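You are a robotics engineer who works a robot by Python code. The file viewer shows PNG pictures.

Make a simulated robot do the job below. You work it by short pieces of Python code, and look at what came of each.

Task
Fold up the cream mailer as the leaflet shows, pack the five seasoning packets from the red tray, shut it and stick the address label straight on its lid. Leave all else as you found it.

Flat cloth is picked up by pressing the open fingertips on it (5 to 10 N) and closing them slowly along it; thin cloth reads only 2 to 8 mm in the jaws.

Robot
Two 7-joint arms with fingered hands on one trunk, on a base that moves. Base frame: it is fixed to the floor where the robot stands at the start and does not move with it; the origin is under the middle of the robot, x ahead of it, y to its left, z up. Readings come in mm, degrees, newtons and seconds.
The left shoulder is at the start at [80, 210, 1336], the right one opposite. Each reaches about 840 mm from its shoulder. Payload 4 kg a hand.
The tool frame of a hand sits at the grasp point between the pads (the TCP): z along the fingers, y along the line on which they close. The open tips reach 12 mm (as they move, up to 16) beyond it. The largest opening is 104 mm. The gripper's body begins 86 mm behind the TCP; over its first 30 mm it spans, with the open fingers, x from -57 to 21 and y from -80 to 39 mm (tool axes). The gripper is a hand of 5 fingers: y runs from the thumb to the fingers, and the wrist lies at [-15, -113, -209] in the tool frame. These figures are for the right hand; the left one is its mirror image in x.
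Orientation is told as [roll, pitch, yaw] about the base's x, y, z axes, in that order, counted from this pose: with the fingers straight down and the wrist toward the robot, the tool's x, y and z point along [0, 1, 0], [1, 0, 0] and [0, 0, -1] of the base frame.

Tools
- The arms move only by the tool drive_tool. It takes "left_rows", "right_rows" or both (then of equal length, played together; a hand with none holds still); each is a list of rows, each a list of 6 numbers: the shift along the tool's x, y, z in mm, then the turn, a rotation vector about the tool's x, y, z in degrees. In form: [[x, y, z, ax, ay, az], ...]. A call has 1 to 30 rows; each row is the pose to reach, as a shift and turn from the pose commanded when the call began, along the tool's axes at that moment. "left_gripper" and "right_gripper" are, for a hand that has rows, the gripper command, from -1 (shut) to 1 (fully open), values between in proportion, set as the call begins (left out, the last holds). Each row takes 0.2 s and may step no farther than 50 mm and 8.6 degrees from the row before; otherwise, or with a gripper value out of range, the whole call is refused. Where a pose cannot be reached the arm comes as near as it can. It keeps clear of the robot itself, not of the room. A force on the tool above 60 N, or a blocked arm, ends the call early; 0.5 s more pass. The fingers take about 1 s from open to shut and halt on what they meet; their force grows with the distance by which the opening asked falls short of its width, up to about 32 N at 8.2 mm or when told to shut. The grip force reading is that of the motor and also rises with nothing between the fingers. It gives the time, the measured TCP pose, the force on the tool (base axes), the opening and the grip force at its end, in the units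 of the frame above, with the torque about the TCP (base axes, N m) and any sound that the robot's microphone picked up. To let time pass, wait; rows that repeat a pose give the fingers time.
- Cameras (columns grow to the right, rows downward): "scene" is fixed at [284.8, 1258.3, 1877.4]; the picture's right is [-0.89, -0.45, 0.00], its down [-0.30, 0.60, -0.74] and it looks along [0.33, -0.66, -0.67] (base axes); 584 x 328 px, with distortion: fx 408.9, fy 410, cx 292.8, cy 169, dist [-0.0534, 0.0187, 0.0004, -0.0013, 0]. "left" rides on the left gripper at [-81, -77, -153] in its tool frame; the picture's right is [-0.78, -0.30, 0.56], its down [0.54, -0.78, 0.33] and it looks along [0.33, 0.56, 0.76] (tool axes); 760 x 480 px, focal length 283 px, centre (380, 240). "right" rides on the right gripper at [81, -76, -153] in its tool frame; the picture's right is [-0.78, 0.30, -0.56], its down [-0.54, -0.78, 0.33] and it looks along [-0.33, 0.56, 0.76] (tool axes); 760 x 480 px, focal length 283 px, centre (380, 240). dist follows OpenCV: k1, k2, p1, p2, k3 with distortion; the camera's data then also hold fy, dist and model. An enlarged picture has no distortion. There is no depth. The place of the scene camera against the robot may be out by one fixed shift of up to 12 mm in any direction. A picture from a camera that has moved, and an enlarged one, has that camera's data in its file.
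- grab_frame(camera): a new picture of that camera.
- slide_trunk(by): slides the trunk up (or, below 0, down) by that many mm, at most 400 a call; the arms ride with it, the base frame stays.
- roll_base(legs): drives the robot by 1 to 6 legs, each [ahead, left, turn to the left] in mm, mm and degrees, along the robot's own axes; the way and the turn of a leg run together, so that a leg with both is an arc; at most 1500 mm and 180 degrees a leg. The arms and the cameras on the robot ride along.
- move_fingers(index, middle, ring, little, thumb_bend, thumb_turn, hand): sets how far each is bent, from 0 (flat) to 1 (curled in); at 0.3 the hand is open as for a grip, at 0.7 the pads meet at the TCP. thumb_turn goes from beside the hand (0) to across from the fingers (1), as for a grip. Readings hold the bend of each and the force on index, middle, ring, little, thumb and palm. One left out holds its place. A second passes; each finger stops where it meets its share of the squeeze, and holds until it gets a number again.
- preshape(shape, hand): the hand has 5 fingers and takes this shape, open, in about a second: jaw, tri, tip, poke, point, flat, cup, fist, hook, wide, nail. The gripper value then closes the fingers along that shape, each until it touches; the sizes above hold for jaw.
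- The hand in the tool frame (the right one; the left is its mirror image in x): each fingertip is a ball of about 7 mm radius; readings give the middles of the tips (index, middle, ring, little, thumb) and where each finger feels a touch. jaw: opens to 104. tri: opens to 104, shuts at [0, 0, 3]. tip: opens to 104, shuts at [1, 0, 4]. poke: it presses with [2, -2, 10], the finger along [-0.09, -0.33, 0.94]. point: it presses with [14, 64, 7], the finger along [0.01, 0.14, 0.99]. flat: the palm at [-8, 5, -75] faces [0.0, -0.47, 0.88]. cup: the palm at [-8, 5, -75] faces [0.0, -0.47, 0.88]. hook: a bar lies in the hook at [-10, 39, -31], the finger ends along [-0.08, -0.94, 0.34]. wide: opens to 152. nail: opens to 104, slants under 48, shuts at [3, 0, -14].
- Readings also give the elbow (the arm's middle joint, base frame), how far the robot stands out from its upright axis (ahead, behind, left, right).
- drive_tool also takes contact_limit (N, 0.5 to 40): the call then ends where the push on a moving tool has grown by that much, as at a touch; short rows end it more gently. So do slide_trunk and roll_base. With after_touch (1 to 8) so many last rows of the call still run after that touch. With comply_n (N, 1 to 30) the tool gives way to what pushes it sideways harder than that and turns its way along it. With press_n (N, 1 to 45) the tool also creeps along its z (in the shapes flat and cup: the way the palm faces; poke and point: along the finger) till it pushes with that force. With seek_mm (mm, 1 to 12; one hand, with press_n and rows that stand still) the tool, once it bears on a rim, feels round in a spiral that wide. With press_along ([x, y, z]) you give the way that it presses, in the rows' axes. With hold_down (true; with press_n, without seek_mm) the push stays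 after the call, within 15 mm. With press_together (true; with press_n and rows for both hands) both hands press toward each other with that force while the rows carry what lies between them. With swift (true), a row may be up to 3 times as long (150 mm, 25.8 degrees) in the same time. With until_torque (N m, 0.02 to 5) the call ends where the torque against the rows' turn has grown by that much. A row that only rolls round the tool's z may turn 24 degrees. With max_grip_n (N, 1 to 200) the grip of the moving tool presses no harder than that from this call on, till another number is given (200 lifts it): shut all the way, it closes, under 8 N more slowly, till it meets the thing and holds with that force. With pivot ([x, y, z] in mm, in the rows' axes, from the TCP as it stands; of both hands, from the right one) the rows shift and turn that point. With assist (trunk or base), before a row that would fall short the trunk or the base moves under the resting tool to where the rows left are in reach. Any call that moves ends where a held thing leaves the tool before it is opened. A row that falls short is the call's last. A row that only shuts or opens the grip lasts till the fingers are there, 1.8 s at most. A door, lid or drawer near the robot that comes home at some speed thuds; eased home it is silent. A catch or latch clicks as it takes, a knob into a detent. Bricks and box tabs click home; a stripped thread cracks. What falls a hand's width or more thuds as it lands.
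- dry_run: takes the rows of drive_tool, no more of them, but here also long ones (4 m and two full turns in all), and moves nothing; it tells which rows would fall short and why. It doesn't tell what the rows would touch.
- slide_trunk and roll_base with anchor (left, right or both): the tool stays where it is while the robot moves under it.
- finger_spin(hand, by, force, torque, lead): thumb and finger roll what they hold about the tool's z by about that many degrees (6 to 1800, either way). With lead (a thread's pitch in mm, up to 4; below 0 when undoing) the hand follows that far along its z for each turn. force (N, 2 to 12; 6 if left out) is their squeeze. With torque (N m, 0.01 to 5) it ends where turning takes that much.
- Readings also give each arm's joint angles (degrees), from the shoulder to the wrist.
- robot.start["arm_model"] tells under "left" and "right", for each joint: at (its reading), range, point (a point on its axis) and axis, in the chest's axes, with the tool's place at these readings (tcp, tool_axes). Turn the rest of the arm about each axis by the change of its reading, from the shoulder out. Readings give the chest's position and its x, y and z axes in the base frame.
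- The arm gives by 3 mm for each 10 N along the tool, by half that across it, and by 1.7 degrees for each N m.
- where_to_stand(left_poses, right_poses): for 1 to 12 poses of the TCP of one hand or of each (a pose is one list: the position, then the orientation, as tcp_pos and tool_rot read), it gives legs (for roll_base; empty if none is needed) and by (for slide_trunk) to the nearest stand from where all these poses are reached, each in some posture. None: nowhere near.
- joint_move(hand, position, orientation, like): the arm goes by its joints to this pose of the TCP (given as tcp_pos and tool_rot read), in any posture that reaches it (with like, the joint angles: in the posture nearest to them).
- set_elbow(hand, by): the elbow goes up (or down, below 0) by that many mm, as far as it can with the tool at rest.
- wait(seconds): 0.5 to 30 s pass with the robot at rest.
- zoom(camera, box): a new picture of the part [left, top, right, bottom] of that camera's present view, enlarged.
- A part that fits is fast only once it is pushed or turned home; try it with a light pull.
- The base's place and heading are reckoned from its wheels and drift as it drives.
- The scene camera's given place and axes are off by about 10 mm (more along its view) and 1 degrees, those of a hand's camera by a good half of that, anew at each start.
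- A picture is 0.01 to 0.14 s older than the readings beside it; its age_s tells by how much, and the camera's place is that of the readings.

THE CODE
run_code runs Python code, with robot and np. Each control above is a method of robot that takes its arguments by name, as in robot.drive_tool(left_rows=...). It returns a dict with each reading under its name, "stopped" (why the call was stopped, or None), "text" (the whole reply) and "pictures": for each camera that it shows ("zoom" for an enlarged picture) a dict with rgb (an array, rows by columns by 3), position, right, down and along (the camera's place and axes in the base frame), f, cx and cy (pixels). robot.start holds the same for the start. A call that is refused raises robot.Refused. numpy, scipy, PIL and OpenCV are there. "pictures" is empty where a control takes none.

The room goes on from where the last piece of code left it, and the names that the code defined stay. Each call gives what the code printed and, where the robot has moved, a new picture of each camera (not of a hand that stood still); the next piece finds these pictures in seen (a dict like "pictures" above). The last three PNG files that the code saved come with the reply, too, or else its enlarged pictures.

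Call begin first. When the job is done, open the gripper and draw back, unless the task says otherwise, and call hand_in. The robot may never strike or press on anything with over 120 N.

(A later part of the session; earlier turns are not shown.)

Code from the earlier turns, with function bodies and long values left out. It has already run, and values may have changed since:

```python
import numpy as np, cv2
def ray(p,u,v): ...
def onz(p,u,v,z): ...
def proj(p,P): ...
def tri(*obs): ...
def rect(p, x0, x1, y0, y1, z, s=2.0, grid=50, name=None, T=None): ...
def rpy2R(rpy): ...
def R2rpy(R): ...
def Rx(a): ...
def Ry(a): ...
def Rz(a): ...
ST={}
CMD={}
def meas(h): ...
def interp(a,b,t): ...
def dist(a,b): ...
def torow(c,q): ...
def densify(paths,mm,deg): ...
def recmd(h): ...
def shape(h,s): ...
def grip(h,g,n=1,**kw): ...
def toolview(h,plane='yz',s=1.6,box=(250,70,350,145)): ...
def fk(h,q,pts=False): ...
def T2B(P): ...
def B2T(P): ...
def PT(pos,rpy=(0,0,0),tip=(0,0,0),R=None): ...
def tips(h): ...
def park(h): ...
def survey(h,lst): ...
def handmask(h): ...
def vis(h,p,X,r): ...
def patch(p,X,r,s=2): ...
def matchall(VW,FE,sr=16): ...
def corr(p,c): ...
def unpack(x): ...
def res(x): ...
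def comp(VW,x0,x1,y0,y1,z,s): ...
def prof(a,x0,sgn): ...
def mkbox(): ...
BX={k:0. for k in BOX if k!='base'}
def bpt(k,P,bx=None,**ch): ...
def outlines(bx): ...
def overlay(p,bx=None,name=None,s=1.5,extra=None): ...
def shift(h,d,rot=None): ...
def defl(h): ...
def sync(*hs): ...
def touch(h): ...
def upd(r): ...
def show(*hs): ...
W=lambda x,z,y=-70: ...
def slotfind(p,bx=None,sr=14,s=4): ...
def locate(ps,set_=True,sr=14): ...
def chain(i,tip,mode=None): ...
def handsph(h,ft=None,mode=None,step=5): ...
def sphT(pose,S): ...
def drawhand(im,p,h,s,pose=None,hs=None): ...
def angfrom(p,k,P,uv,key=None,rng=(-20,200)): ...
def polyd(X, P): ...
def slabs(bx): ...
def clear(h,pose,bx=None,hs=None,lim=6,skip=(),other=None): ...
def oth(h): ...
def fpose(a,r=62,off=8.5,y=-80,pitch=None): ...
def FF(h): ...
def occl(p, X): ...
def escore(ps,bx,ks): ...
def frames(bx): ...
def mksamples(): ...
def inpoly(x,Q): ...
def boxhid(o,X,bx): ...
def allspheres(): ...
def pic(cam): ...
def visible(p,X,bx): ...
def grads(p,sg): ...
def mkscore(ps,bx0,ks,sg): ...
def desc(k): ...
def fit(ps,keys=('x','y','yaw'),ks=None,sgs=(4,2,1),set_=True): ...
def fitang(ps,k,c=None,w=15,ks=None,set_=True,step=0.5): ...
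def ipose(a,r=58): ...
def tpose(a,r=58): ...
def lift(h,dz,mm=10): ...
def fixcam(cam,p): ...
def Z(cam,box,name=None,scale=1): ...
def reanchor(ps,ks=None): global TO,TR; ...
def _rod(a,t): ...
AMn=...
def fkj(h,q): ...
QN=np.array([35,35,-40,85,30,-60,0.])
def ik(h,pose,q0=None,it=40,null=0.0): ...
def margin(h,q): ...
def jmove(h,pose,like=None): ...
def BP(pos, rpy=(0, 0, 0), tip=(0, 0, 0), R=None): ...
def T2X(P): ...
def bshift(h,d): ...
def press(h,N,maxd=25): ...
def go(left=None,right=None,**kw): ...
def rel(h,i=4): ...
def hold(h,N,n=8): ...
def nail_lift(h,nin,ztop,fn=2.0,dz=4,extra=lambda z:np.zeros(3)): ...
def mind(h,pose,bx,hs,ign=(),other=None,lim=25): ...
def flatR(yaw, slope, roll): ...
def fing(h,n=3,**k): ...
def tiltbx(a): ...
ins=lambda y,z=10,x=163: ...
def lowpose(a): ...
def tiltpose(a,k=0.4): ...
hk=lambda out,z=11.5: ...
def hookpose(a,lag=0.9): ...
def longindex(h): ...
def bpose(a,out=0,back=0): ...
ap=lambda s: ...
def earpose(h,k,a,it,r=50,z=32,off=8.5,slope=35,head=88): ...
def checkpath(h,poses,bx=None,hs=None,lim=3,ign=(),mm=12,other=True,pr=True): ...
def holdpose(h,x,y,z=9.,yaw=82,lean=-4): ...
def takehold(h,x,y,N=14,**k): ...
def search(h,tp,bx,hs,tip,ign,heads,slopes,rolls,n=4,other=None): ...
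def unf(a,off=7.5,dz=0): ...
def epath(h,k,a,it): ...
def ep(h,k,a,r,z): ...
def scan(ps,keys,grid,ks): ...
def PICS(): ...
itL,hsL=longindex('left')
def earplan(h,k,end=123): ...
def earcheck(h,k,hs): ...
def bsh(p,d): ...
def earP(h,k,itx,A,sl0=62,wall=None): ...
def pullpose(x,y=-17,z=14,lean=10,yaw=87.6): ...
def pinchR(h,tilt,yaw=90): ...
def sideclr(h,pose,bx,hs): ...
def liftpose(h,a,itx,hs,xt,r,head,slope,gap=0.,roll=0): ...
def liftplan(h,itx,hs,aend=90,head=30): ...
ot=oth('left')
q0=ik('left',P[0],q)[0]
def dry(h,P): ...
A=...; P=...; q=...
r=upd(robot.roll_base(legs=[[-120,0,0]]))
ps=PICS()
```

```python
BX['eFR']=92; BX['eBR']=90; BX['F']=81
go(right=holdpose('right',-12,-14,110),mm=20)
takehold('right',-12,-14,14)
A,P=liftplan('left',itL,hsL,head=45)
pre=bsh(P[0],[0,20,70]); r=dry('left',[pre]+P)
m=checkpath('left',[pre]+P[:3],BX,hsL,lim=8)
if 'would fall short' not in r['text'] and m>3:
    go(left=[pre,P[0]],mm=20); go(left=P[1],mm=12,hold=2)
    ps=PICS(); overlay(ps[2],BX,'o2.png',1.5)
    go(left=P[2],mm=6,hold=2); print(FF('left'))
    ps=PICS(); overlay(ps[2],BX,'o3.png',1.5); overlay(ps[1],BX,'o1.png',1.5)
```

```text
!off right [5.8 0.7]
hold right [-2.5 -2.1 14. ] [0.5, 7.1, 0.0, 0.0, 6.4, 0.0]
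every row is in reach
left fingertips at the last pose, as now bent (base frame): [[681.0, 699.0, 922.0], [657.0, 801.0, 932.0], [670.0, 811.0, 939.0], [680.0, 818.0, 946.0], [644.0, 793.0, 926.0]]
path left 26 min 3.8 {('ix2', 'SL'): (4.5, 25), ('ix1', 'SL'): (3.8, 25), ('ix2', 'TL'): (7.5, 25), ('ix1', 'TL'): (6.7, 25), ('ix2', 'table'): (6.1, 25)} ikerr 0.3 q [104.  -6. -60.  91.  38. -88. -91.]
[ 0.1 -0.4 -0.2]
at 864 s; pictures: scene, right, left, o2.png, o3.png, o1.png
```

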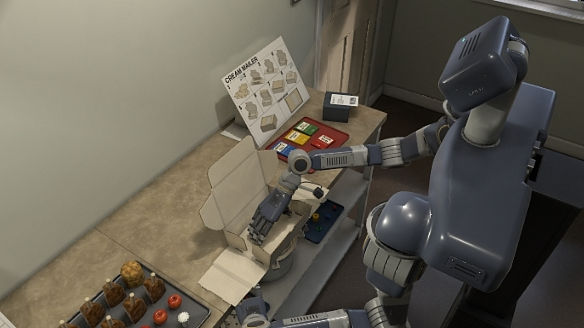

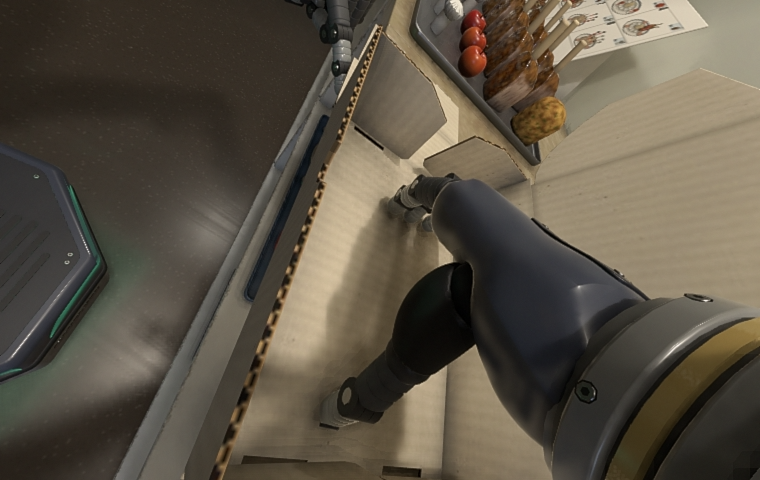

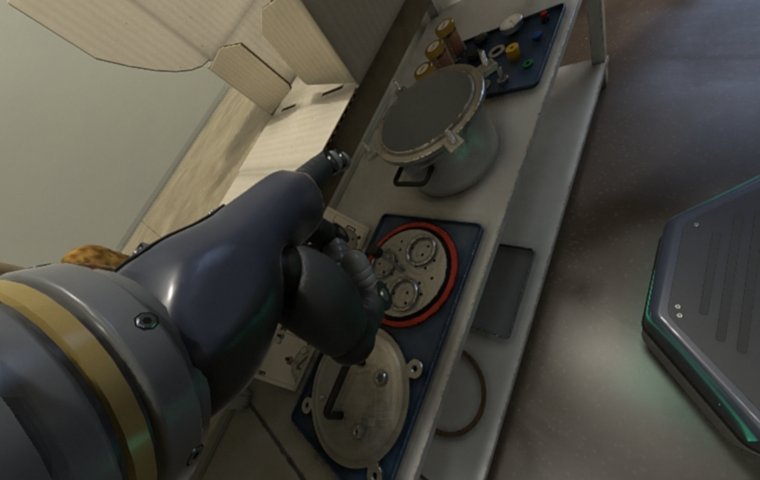

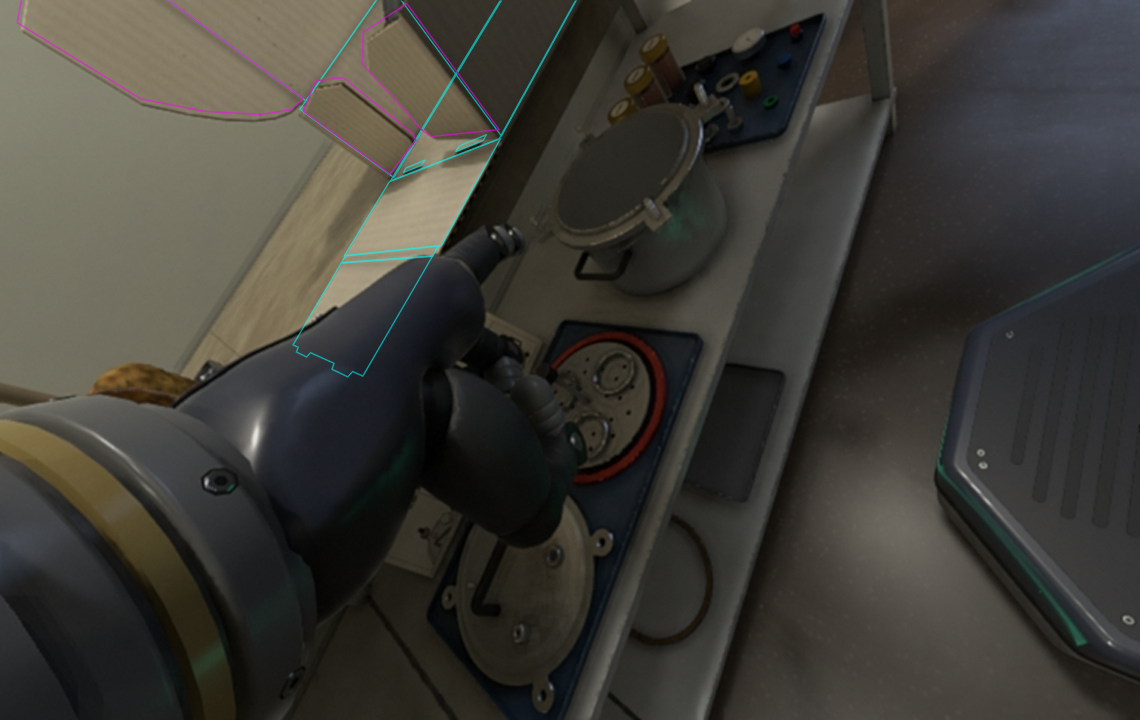

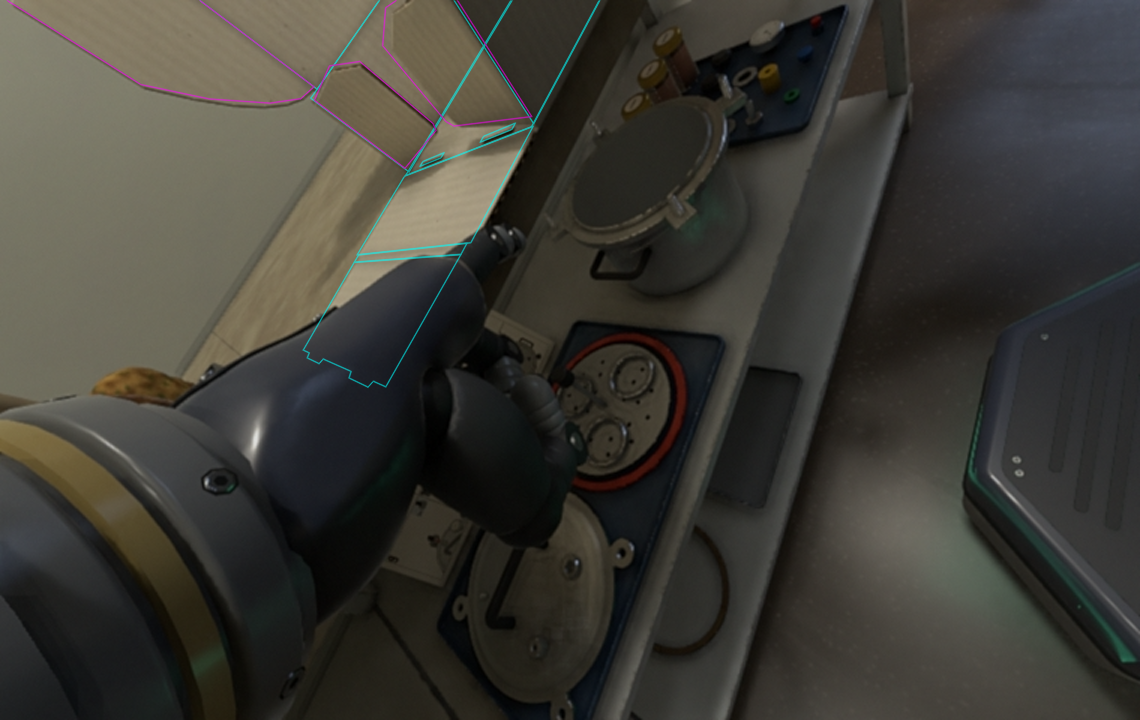

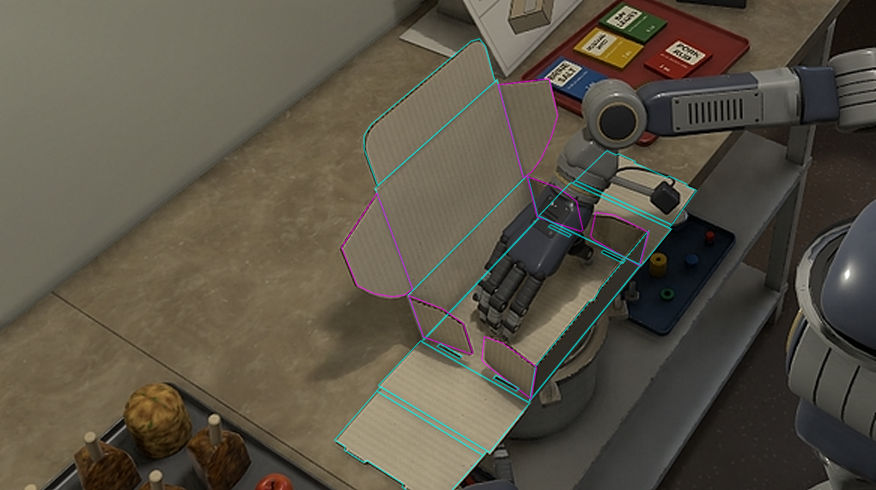

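```python
f0=FF('left')
PP=[bsh(p,[d,0,0]) for p,d in zip(P[3:8],[1,2,3,4,5])]
r=go(left=PP,mm=5,hold=2); print(r['stopped'],FF('left')-f0,ST['left_fingertips'][0],ST['left_finger forces'])
ps=PICS(); bx=dict(BX,SL=30); overlay(ps[2],bx,'o3.png',1.5); overlay(ps[1],bx,'o1.png',1.5)
```

```text
None [-1.6  1.1 -1.8] [-8.7, 98.0, -27.5] [2.0, 0.0, 0.0, 0.1, 0.0, 0.0]
at 867 s; pictures: scene, left, o3.png, o1.png
```

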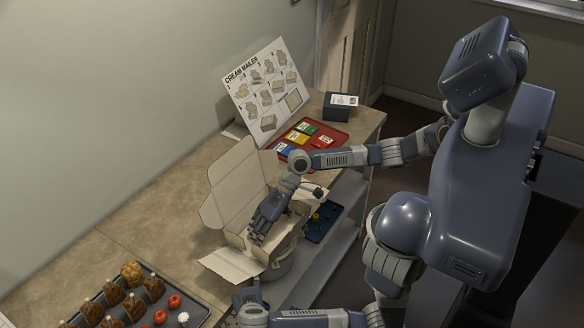

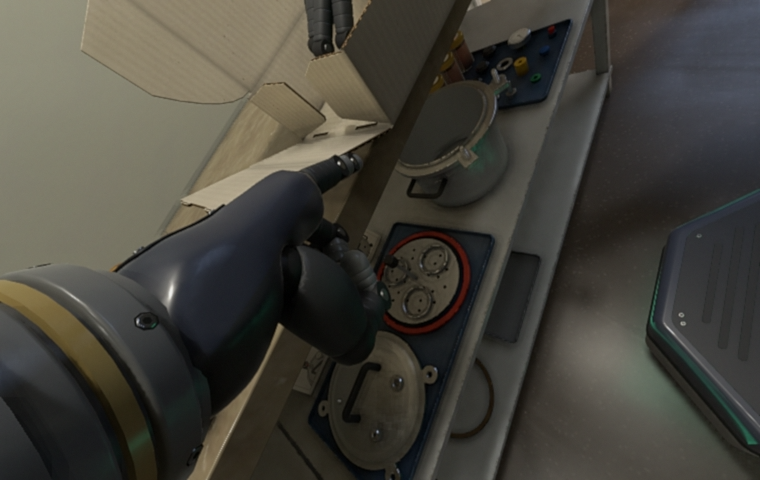

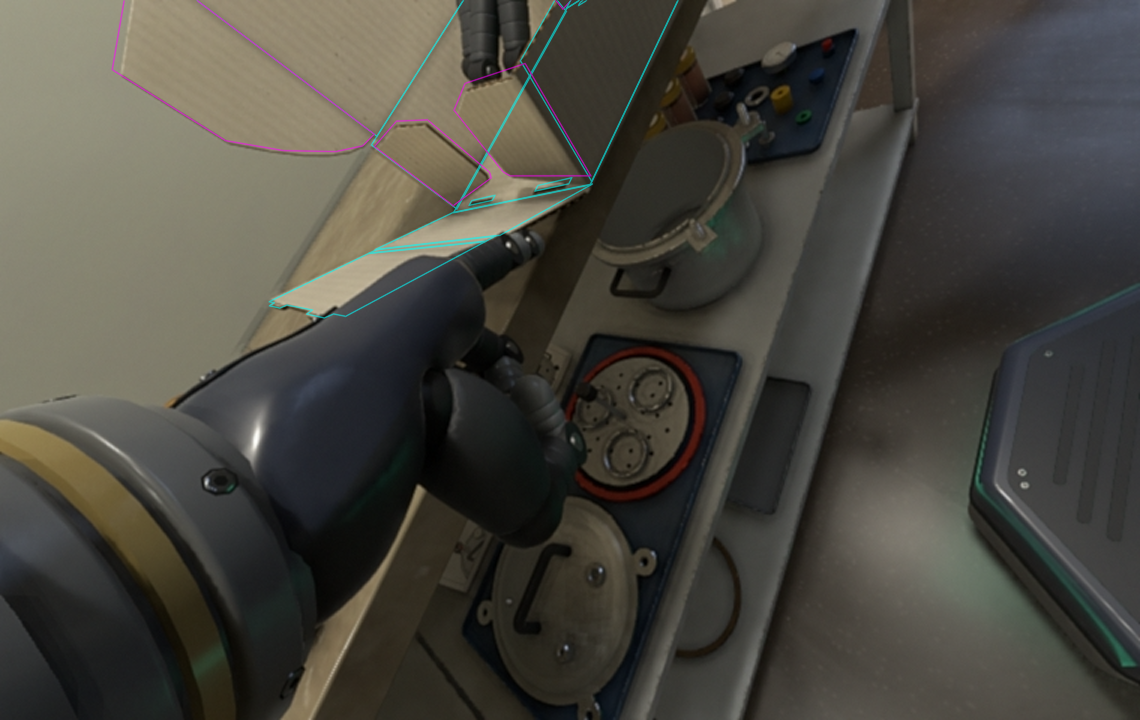

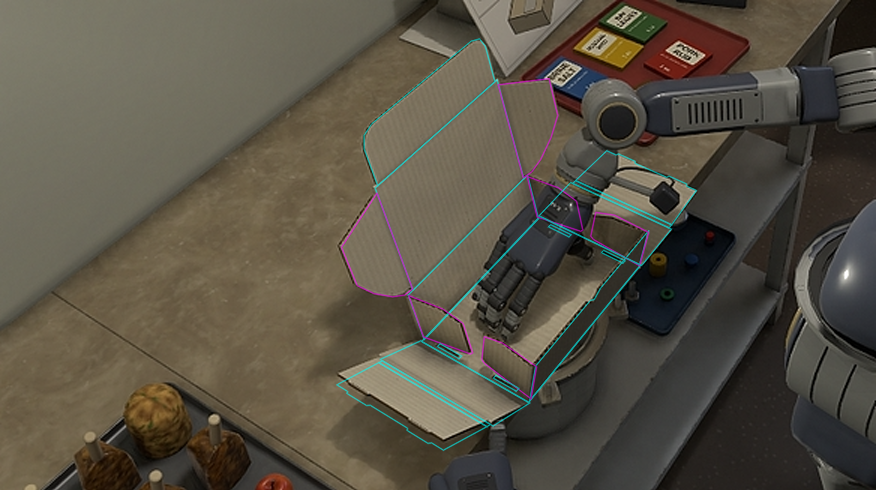

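```python
PP=[bsh(p,[6,-d,0]) for p,d in zip(P[8:],[0,0,1,2,3,4])]
r=go(left=PP,mm=5,hold=2); print(r['stopped'],FF('left')-f0,ST['left_fingertips'][0],ST['left_finger forces'])
ps=PICS(); bx=dict(BX,SL=90); overlay(ps[0],bx,'o0.png',1.5)
upd(robot.wait(seconds=8)); print(FF('left')-f0,ST['left_fingertips'][0],ST['left_finger forces'])
c=CMD['left']; r=go(left=[bsh(c,[0,25,-5]),bsh(c,[-50,60,0])],mm=6,hold=2)
ps=PICS(); BX['SL']=70; fit(ps,['SL'],ks=['SL','IL'],sgs=(8,4,2)); overlay(ps[2],BX,'o3.png',1.5); overlay(ps[1],BX,'o1.png',1.5)
```

```text
None [ 1.1  3.  -0.3] [-13.9, 93.8, -21.2] [5.1, 0.1, 0.0, 0.0, 0.0, 0.0]
[2.2 3.7 5.8] [-11.5, 97.0, -25.0] [22.3, 0.0, 0.0, 0.1, 0.1, 0.0]
fit {'SL': 67.2} score 0.58 n 228
at 883 s; pictures: scene, left, o0.png, o3.png, o1.png
```

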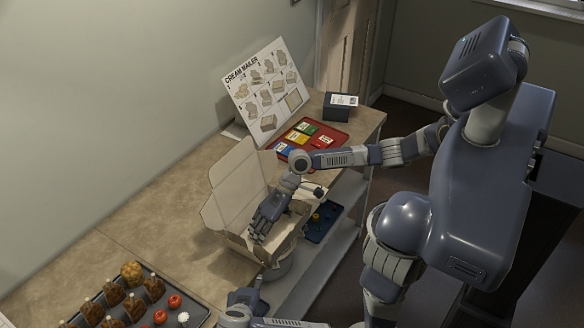

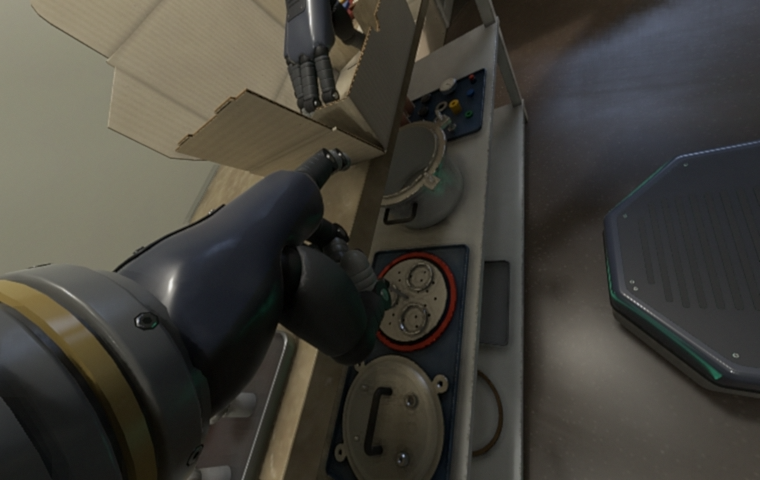

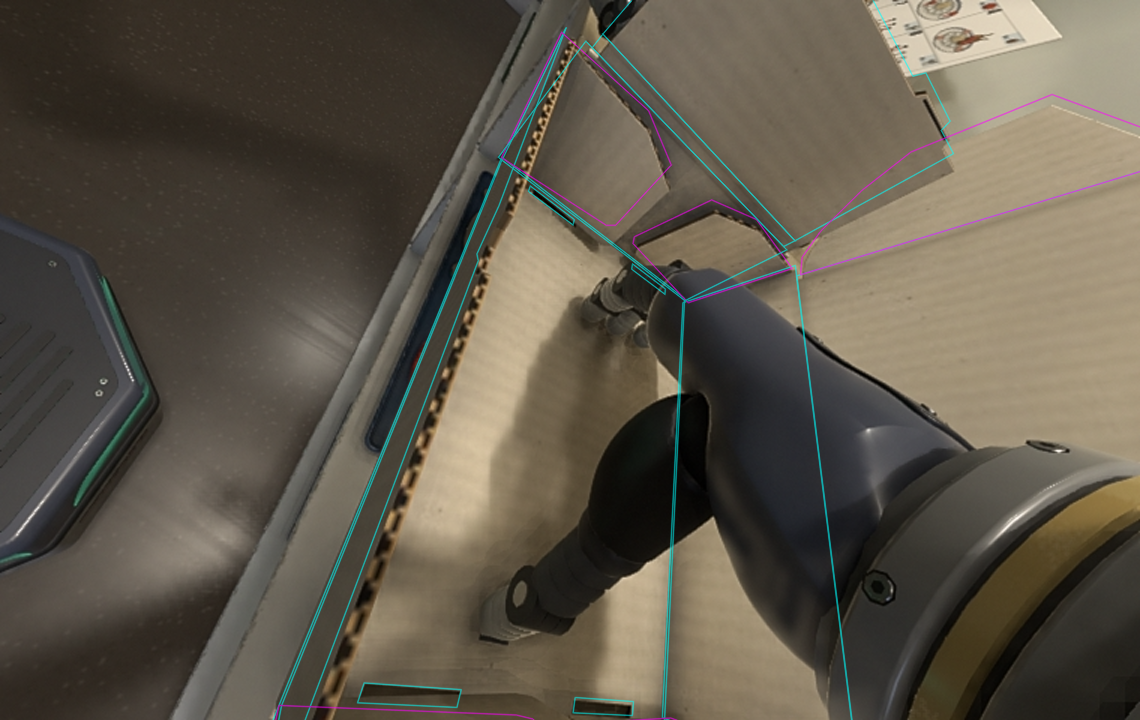

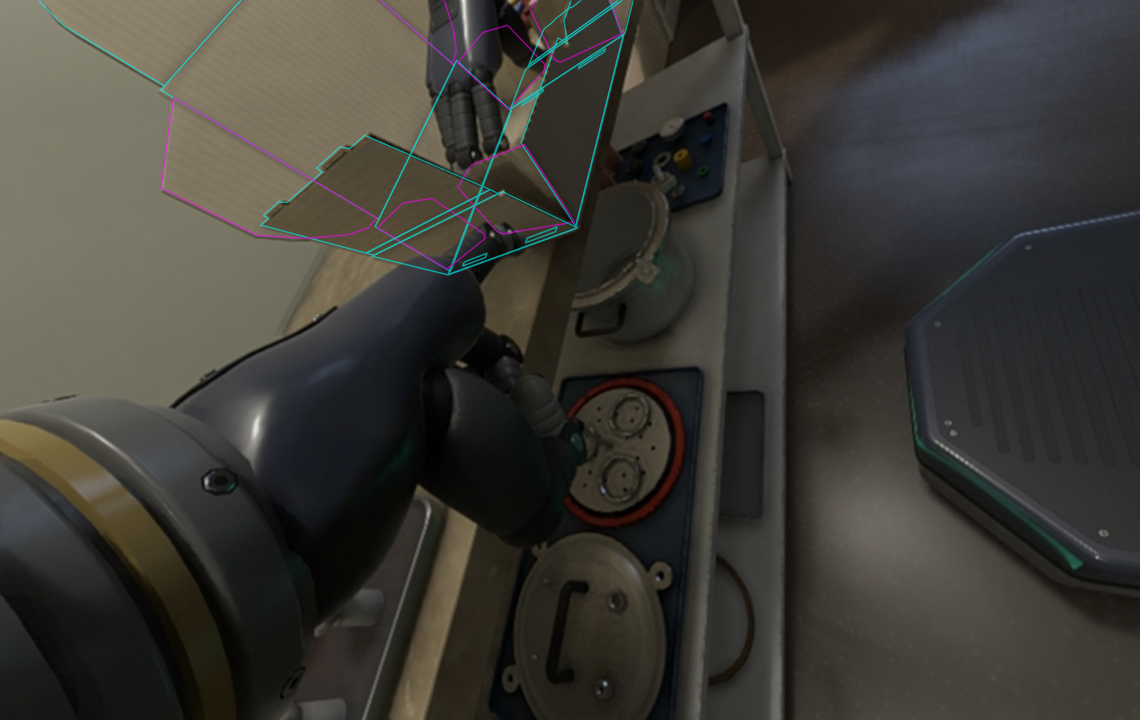

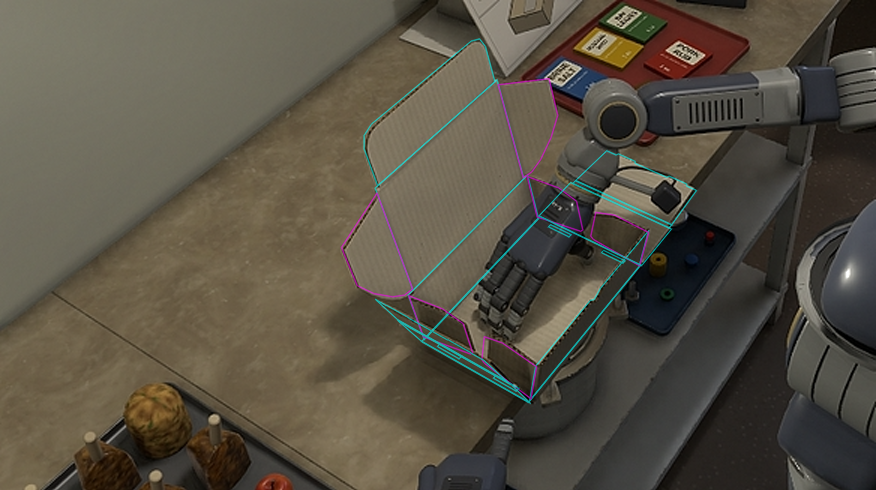

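```python
recmd('right'); lift('right',25,5); lift('right',115,20)
c=CMD['left']; P=[bsh(c,[-30,10,150])]; print(checkpath('left',P,BX,hsL,lim=8))
go(right=bsh(CMD['right'],[-20,-170,20]),left=P[0],mm=25)
shape('right','jaw'); JT={}
for g in [1,.8,.6,.4,.2,0,-.2,-.4,-.6,-.8,-1]:
    grip('right',g,3); JT[g]=np.array(ST['right_fingertips']); print(g,ST['right_opening'] if 'right_opening' in ST else '',JT[g].round(1).tolist())
grip('right',0.3,3)
shape('left','wide'); grip('left',0.3,4); print(ST['left_fingertips'])
hl=handsph('left')
for y in(30,35,40):
    P=[holdpose('left',-40,y+20,190),holdpose('left',-12,y,120),holdpose('left',-12,y,9)]
    print(y,checkpath('left',P,BX,hl,lim=10,ign=[('*','base'),('*','table')]))
```

```text
>> stopped in row 4 (right hand): the held thing left the tool; the commanded pose is now the measured one
path left 13 min 8 {} ikerr 0.2 q [  86.   32.  -48.  112.   79. -112.  -55.]
8
1  [[5.9, 59.6, 2.8], [-10.9, 59.1, 4.0], [-26.8, 59.2, -0.6], [-42.5, 57.7, -19.9], [0.0, -60.2, 1.3]]
0.8  [[6.1, 49.9, 5.6], [-10.7, 53.1, 4.4], [-26.4, 54.0, -0.2], [-42.6, 53.6, -16.9], [0.2, -48.3, 4.8]]
0.6  [[7.0, 48.6, 4.3], [-11.0, 47.6, 3.8], [-26.8, 50.2, -0.4], [-41.2, 50.3, -15.1], [-0.1, -48.5, 3.0]]
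0.4  [[6.0, 43.2, 4.1], [-11.5, 42.7, 4.1], [-26.4, 44.4, 1.0], [-42.7, 46.2, -14.1], [0.4, -43.9, 3.0]]
0.2  [[6.3, 38.5, 4.4], [-10.7, 37.4, 3.7], [-27.3, 39.3, 0.1], [-41.9, 42.6, -12.2], [-0.1, -39.6, 2.7]]
0  [[6.0, 33.2, 4.7], [-11.0, 33.0, 3.8], [-27.3, 33.5, 0.7], [-42.1, 35.7, -11.3], [-0.5, -33.4, 3.1]]
-0.2  [[6.4, 28.2, 4.0], [-11.0, 27.7, 5.0], [-27.2, 29.4, 0.1], [-42.0, 30.6, -11.1], [-0.4, -28.4, 2.9]]
-0.4  [[6.1, 22.5, 3.8], [-10.5, 22.5, 4.9], [-26.5, 24.5, 0.0], [-43.6, 25.4, -11.7], [0.3, -22.5, 2.2]]
-0.6  [[6.0, 17.2, 4.3], [-10.6, 16.9, 3.6], [-26.9, 18.5, -0.6], [-44.3, 20.3, -11.5], [0.3, -16.5, 3.4]]
-0.8  [[6.2, 12.5, 3.6], [-10.5, 11.6, 4.4], [-27.0, 13.3, 0.2], [-42.8, 14.7, -11.7], [-0.5, -13.0, 3.4]]
-1  [[8.4, 3.1, 3.5], [-7.7, 3.0, 3.9], [-26.8, 4.3, 1.3], [-41.8, 4.8, -12.3], [0.2, 2.3, 0.1]]
[[-5.4, 54.8, 3.3], [11.2, 56.1, 4.4], [28.2, 57.2, -0.1], [42.9, 56.0, -17.6], [0.3, -57.0, 2.3]]
path left 39 min 10 {} ikerr 0.3 q [ 34.  38. -65.  77.  63. -69. -59.]
30 10
path left 39 min 9.9 {('th2', 'eFL'): (9.9, 33)} ikerr 0.3 q [ 35.  38. -65.  77.  63. -70. -59.]
35 9.9
path left 38 min 4.9 {('th2', 'eFL'): (4.9, 32), ('th1', 'eFL'): (5.7, 34)} ikerr 0.3 q [ 35.  38. -65.  77.  63. -70. -60.]
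40 4.9
at 910 s; pictures: scene, right, left
```

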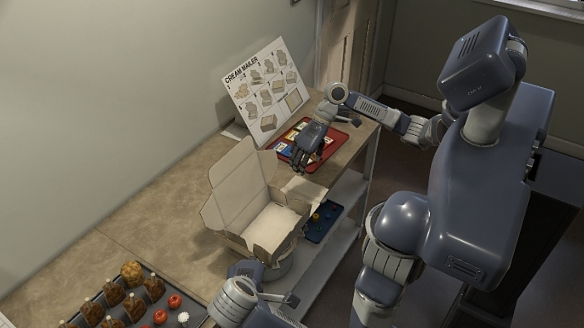

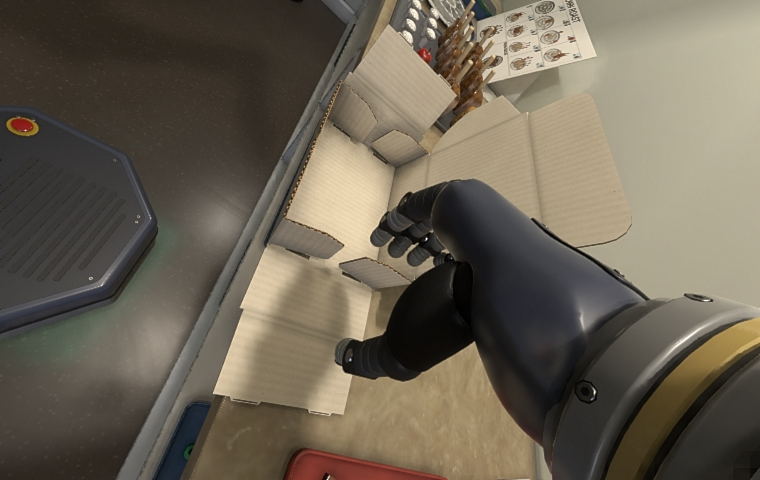

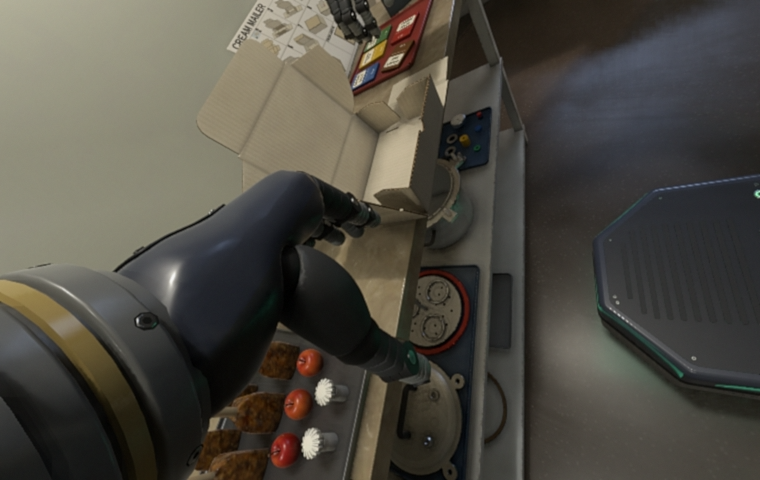

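```python
ps=PICS(); fit(ps,['x','y','yaw'],sgs=(2,1)); fit(ps,['F','B','eFR','eBR','eFL','eBL','SL'],sgs=(2,1))
go(left=[holdpose('left',-40,55,190),holdpose('left',-12,35,120)],mm=20)
takehold('left',-12,35,16)
itR,hsR=longindex('right'); it=itR
A,P=liftplan('right',itR,hsR,head=45)
pre=bsh(P[0],[0,-20,70]); r=dry('right',[pre]+P)
m=checkpath('right',[pre]+P[:3],BX,hsR,lim=8)
if 'would fall short' not in r['text'] and m>3:
    go(right=[pre,P[0]],mm=20); go(right=P[1],mm=12,hold=2)
    go(right=P[2],mm=6,hold=2); print(FF('right'))
ps=PICS(); overlay(ps[0],BX,'o3.png',1.5); overlay(ps[1],BX,'o1.png',1.5)
```

```text
fit {'x': -90.4, 'y': -2.7, 'yaw': 0.5} score 0.47 n 1722
fit {'F': 83.5, 'B': 79.3, 'eFR': 95.6, 'eBR': 91.8, 'eFL': 98.7, 'eBL': 95.3, 'SL': 66.4} score 0.51 n 1747
  !off left [5.9 0.3]
hold left [-0.5 -1.1 18.1] [0.2, 6.4, 0.0, 0.0, 10.3, 0.0]
fing 2 [[12.3, 96.4, -24.5], [-8.7, -3.6, -46.9], [-25.6, -7.5, -55.5], [-36.6, -8.5, -60.8], [6.0, -2.7, -40.2]]
every row is in reach
right fingertips at the last pose, as now bent (base frame): [[659.0, 451.0, 922.0], [619.0, 355.0, 932.0], [630.0, 343.0, 939.0], [639.0, 335.0, 945.0], [607.0, 365.0, 926.0]]
path right 31 min 3.9 {('ix2', 'SR'): (4.6, 30), ('ix1', 'SR'): (3.9, 30), ('ix2', 'TR'): (7.5, 30), ('ix1', 'TR'): (6.7, 30), ('ix2', 'table'): (5.4, 30)} ikerr 0.2 q [101. -15. -59.  94.  31. -86. -92.]
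[ 0.  -0.1 -0.2]
at 933 s; pictures: scene, right, left, o3.png, o1.png
```

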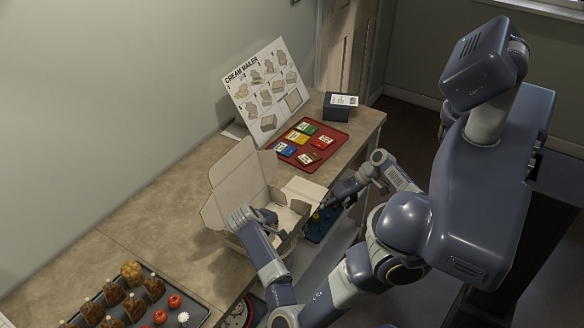

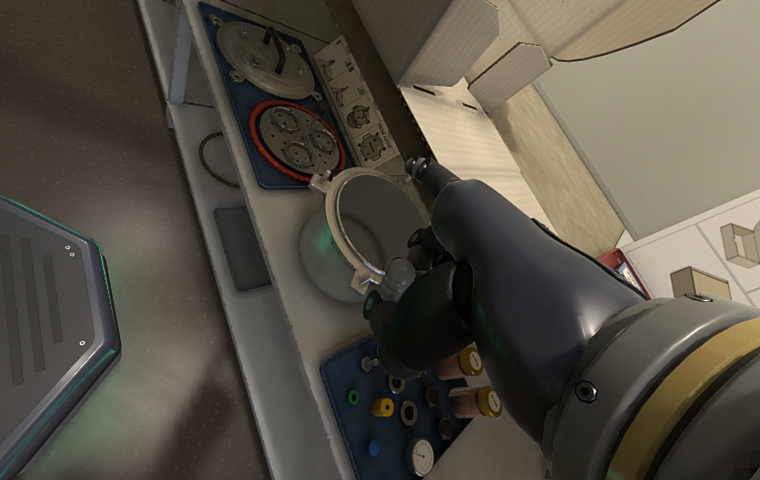

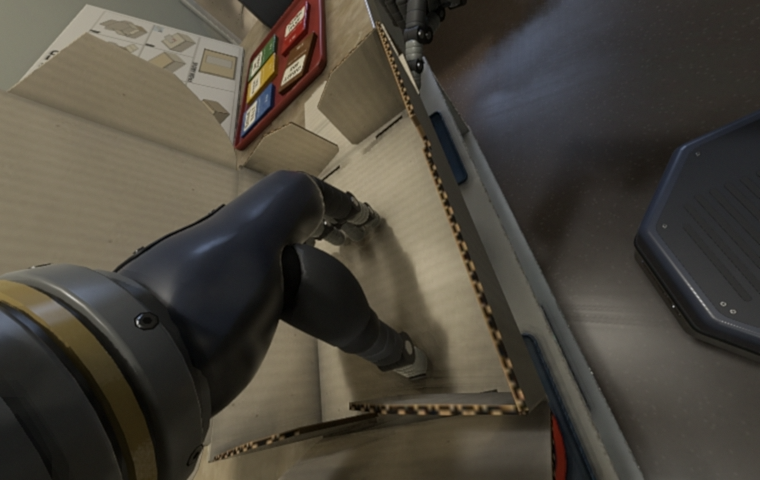

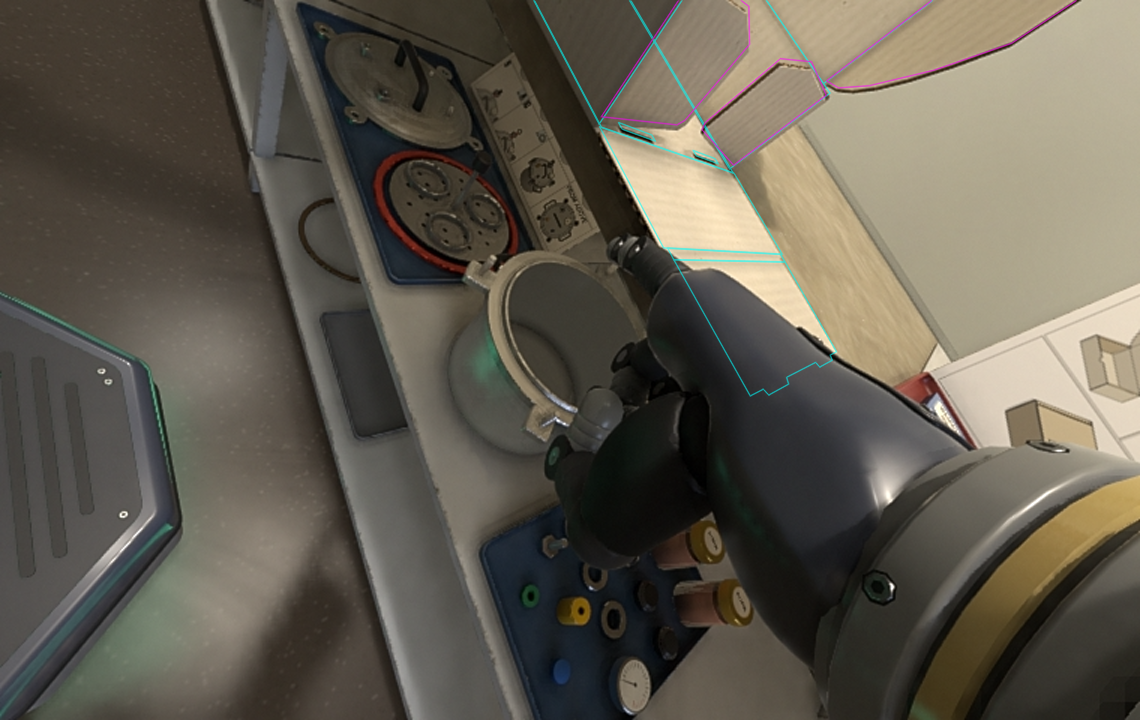

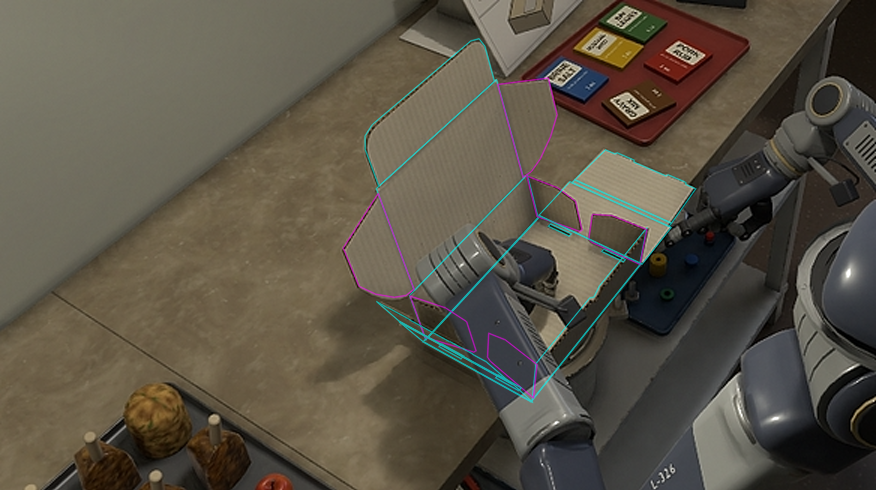

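```python
f0=FF('right')
PP=[bsh(p,[d,0,0]) for p,d in zip(P[3:8],[1,2,3,4,5])]
r=go(right=PP,mm=5,hold=1); print(r['stopped'],FF('right')-f0,ST['right_fingertips'][0],ST['right_finger forces'])
if ST['right_finger forces'][0]>0.5:
    PP=[bsh(p,[6,d,0]) for p,d in zip(P[8:],[0,0,1,1,1,1])]
    r=go(right=PP,mm=5,hold=2); print(r['stopped'],FF('right')-f0,ST['right_fingertips'][0],ST['right_finger forces'])
    for i in range(3):
        upd(robot.wait(seconds=2)); print(FF('right')-f0,ST['right_fingertips'][0],ST['right_finger forces'])
    c=CMD['right']; r=go(right=[bsh(c,[0,-25,-5]),bsh(c,[-50,-60,0])],mm=6,hold=2)
ps=PICS(); BX['SR']=67; fit(ps,['SR'],ks=['SR','IR'],sgs=(8,4,2)); overlay(ps[0],BX,'o3.png',1.5); overlay(ps[1],BX,'o1.png',1.5)
```

```text
None [-0.3 -0.9 -1. ] [17.3, 91.8, -19.3] [1.5, 0.0, 0.1, 0.0, 0.0, 0.0]
None [ 0.2 -3.1 -0.2] [1.5, 90.7, -20.4] [1.0, 0.1, 0.0, 0.0, 0.0, 0.1]
[ 1.4 -2.   1.2] [14.8, 99.0, -27.7] [13.6, 0.0, 0.0, 0.0, 0.0, 0.1]
[ 1. -1. 11.] [10.9, 97.4, -25.8] [16.0, 0.0, 0.1, 0.1, 0.0, 0.0]
[ 1.8 -1.2 11. ] [10.7, 97.0, -24.6] [15.7, 0.0, 0.1, 0.0, 0.0, 0.0]
fit {'SR': 61.8} score 0.29 n 224
at 950 s; pictures: scene, right, o3.png, o1.png
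```

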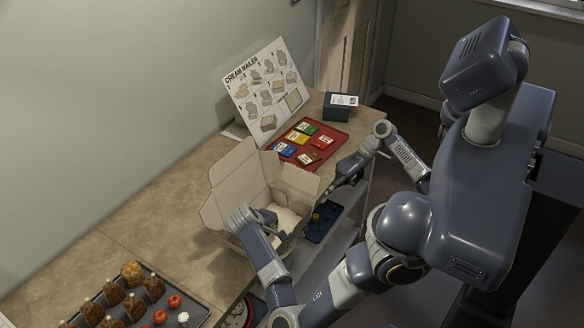

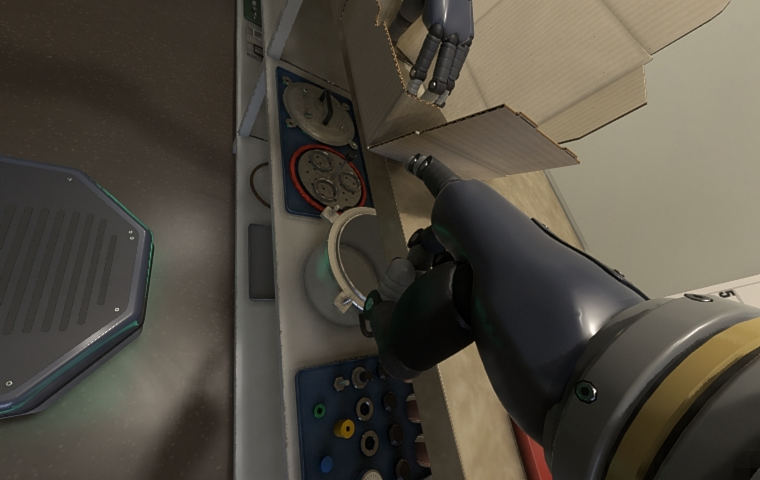

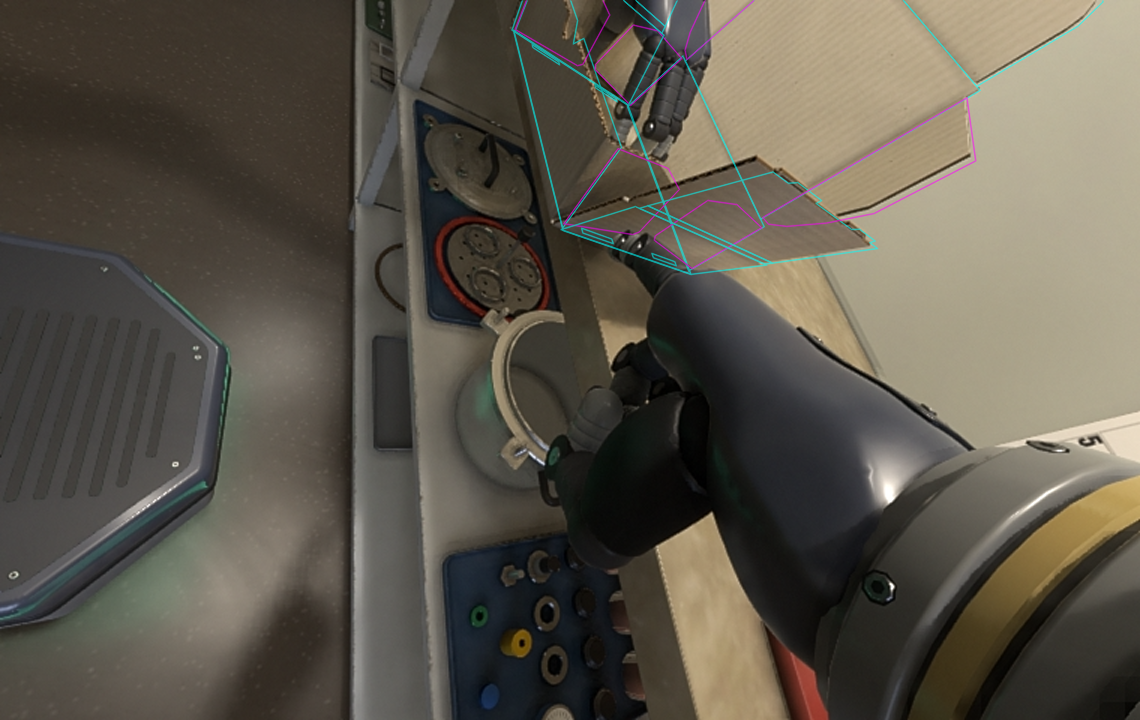

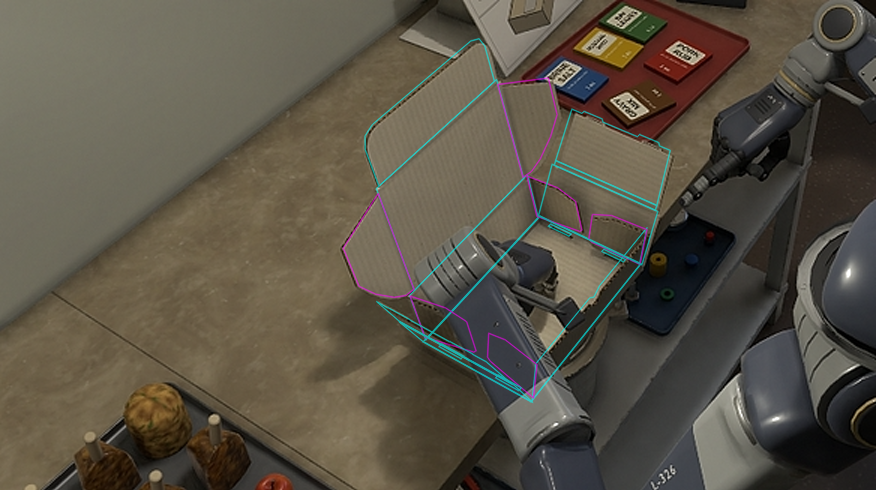

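```python
c=CMD['right']; go(right=bsh(c,[-10,-30,90]),mm=20)
shape('right','jaw'); grip('right',0.1,4); hsJ=handsph('right')
p=BP([-10,-235,150],R=pinchR('right',42)); print(checkpath('right',[p],BX,hsJ,lim=12)); r=dry('right',[p])
go(right=p,mm=20,hold=2)
ps=PICS(); BX['SR']=66; fit(ps,['x','y','yaw','SR'],sgs=(4,2,1)); fit(ps,['F','B','eFR','eBR','SR','TR','IR'],sgs=(2,1),set_=False)
overlay(ps[0],BX,'o3.png',1.5); overlay(ps[1],BX,'o1.png',1.5); overlay(ps[2],BX,'o2.png',1.5); print(FF('left'),ST['left_finger forces'],np.round(ST['right_joint angles']))
```

```text
path right 13 min 12 {} ikerr 0 q [  45.   49.  -42.   50.  109. -105.  -93.]
12
every row is in reach
right fingertips at the last pose, as now bent (base frame): [[687.0, 367.0, 1034.0], [703.0, 366.0, 1034.0], [719.0, 362.0, 1037.0], [734.0, 355.0, 1048.0], [688.0, 313.0, 987.0]]
fit {'x': -92.9, 'y': 2.4, 'yaw': -1.3, 'SR': 61.2} score 0.50 n 1081
fit {'F': 83.6, 'B': 80.2, 'eFR': 95.1, 'eBR': 93.2, 'SR': 61.1, 'TR': -0.1, 'IR': 0.5} score 0.51 n 1081
[-1.3  0.3 14.8] [0.5, 8.0, 0.0, 0.1, 6.3, 0.0] [  45.   48.  -42.   51.  109. -105.  -92.]
at 957 s; pictures: scene, right, o3.png, o1.png, o2.png
```

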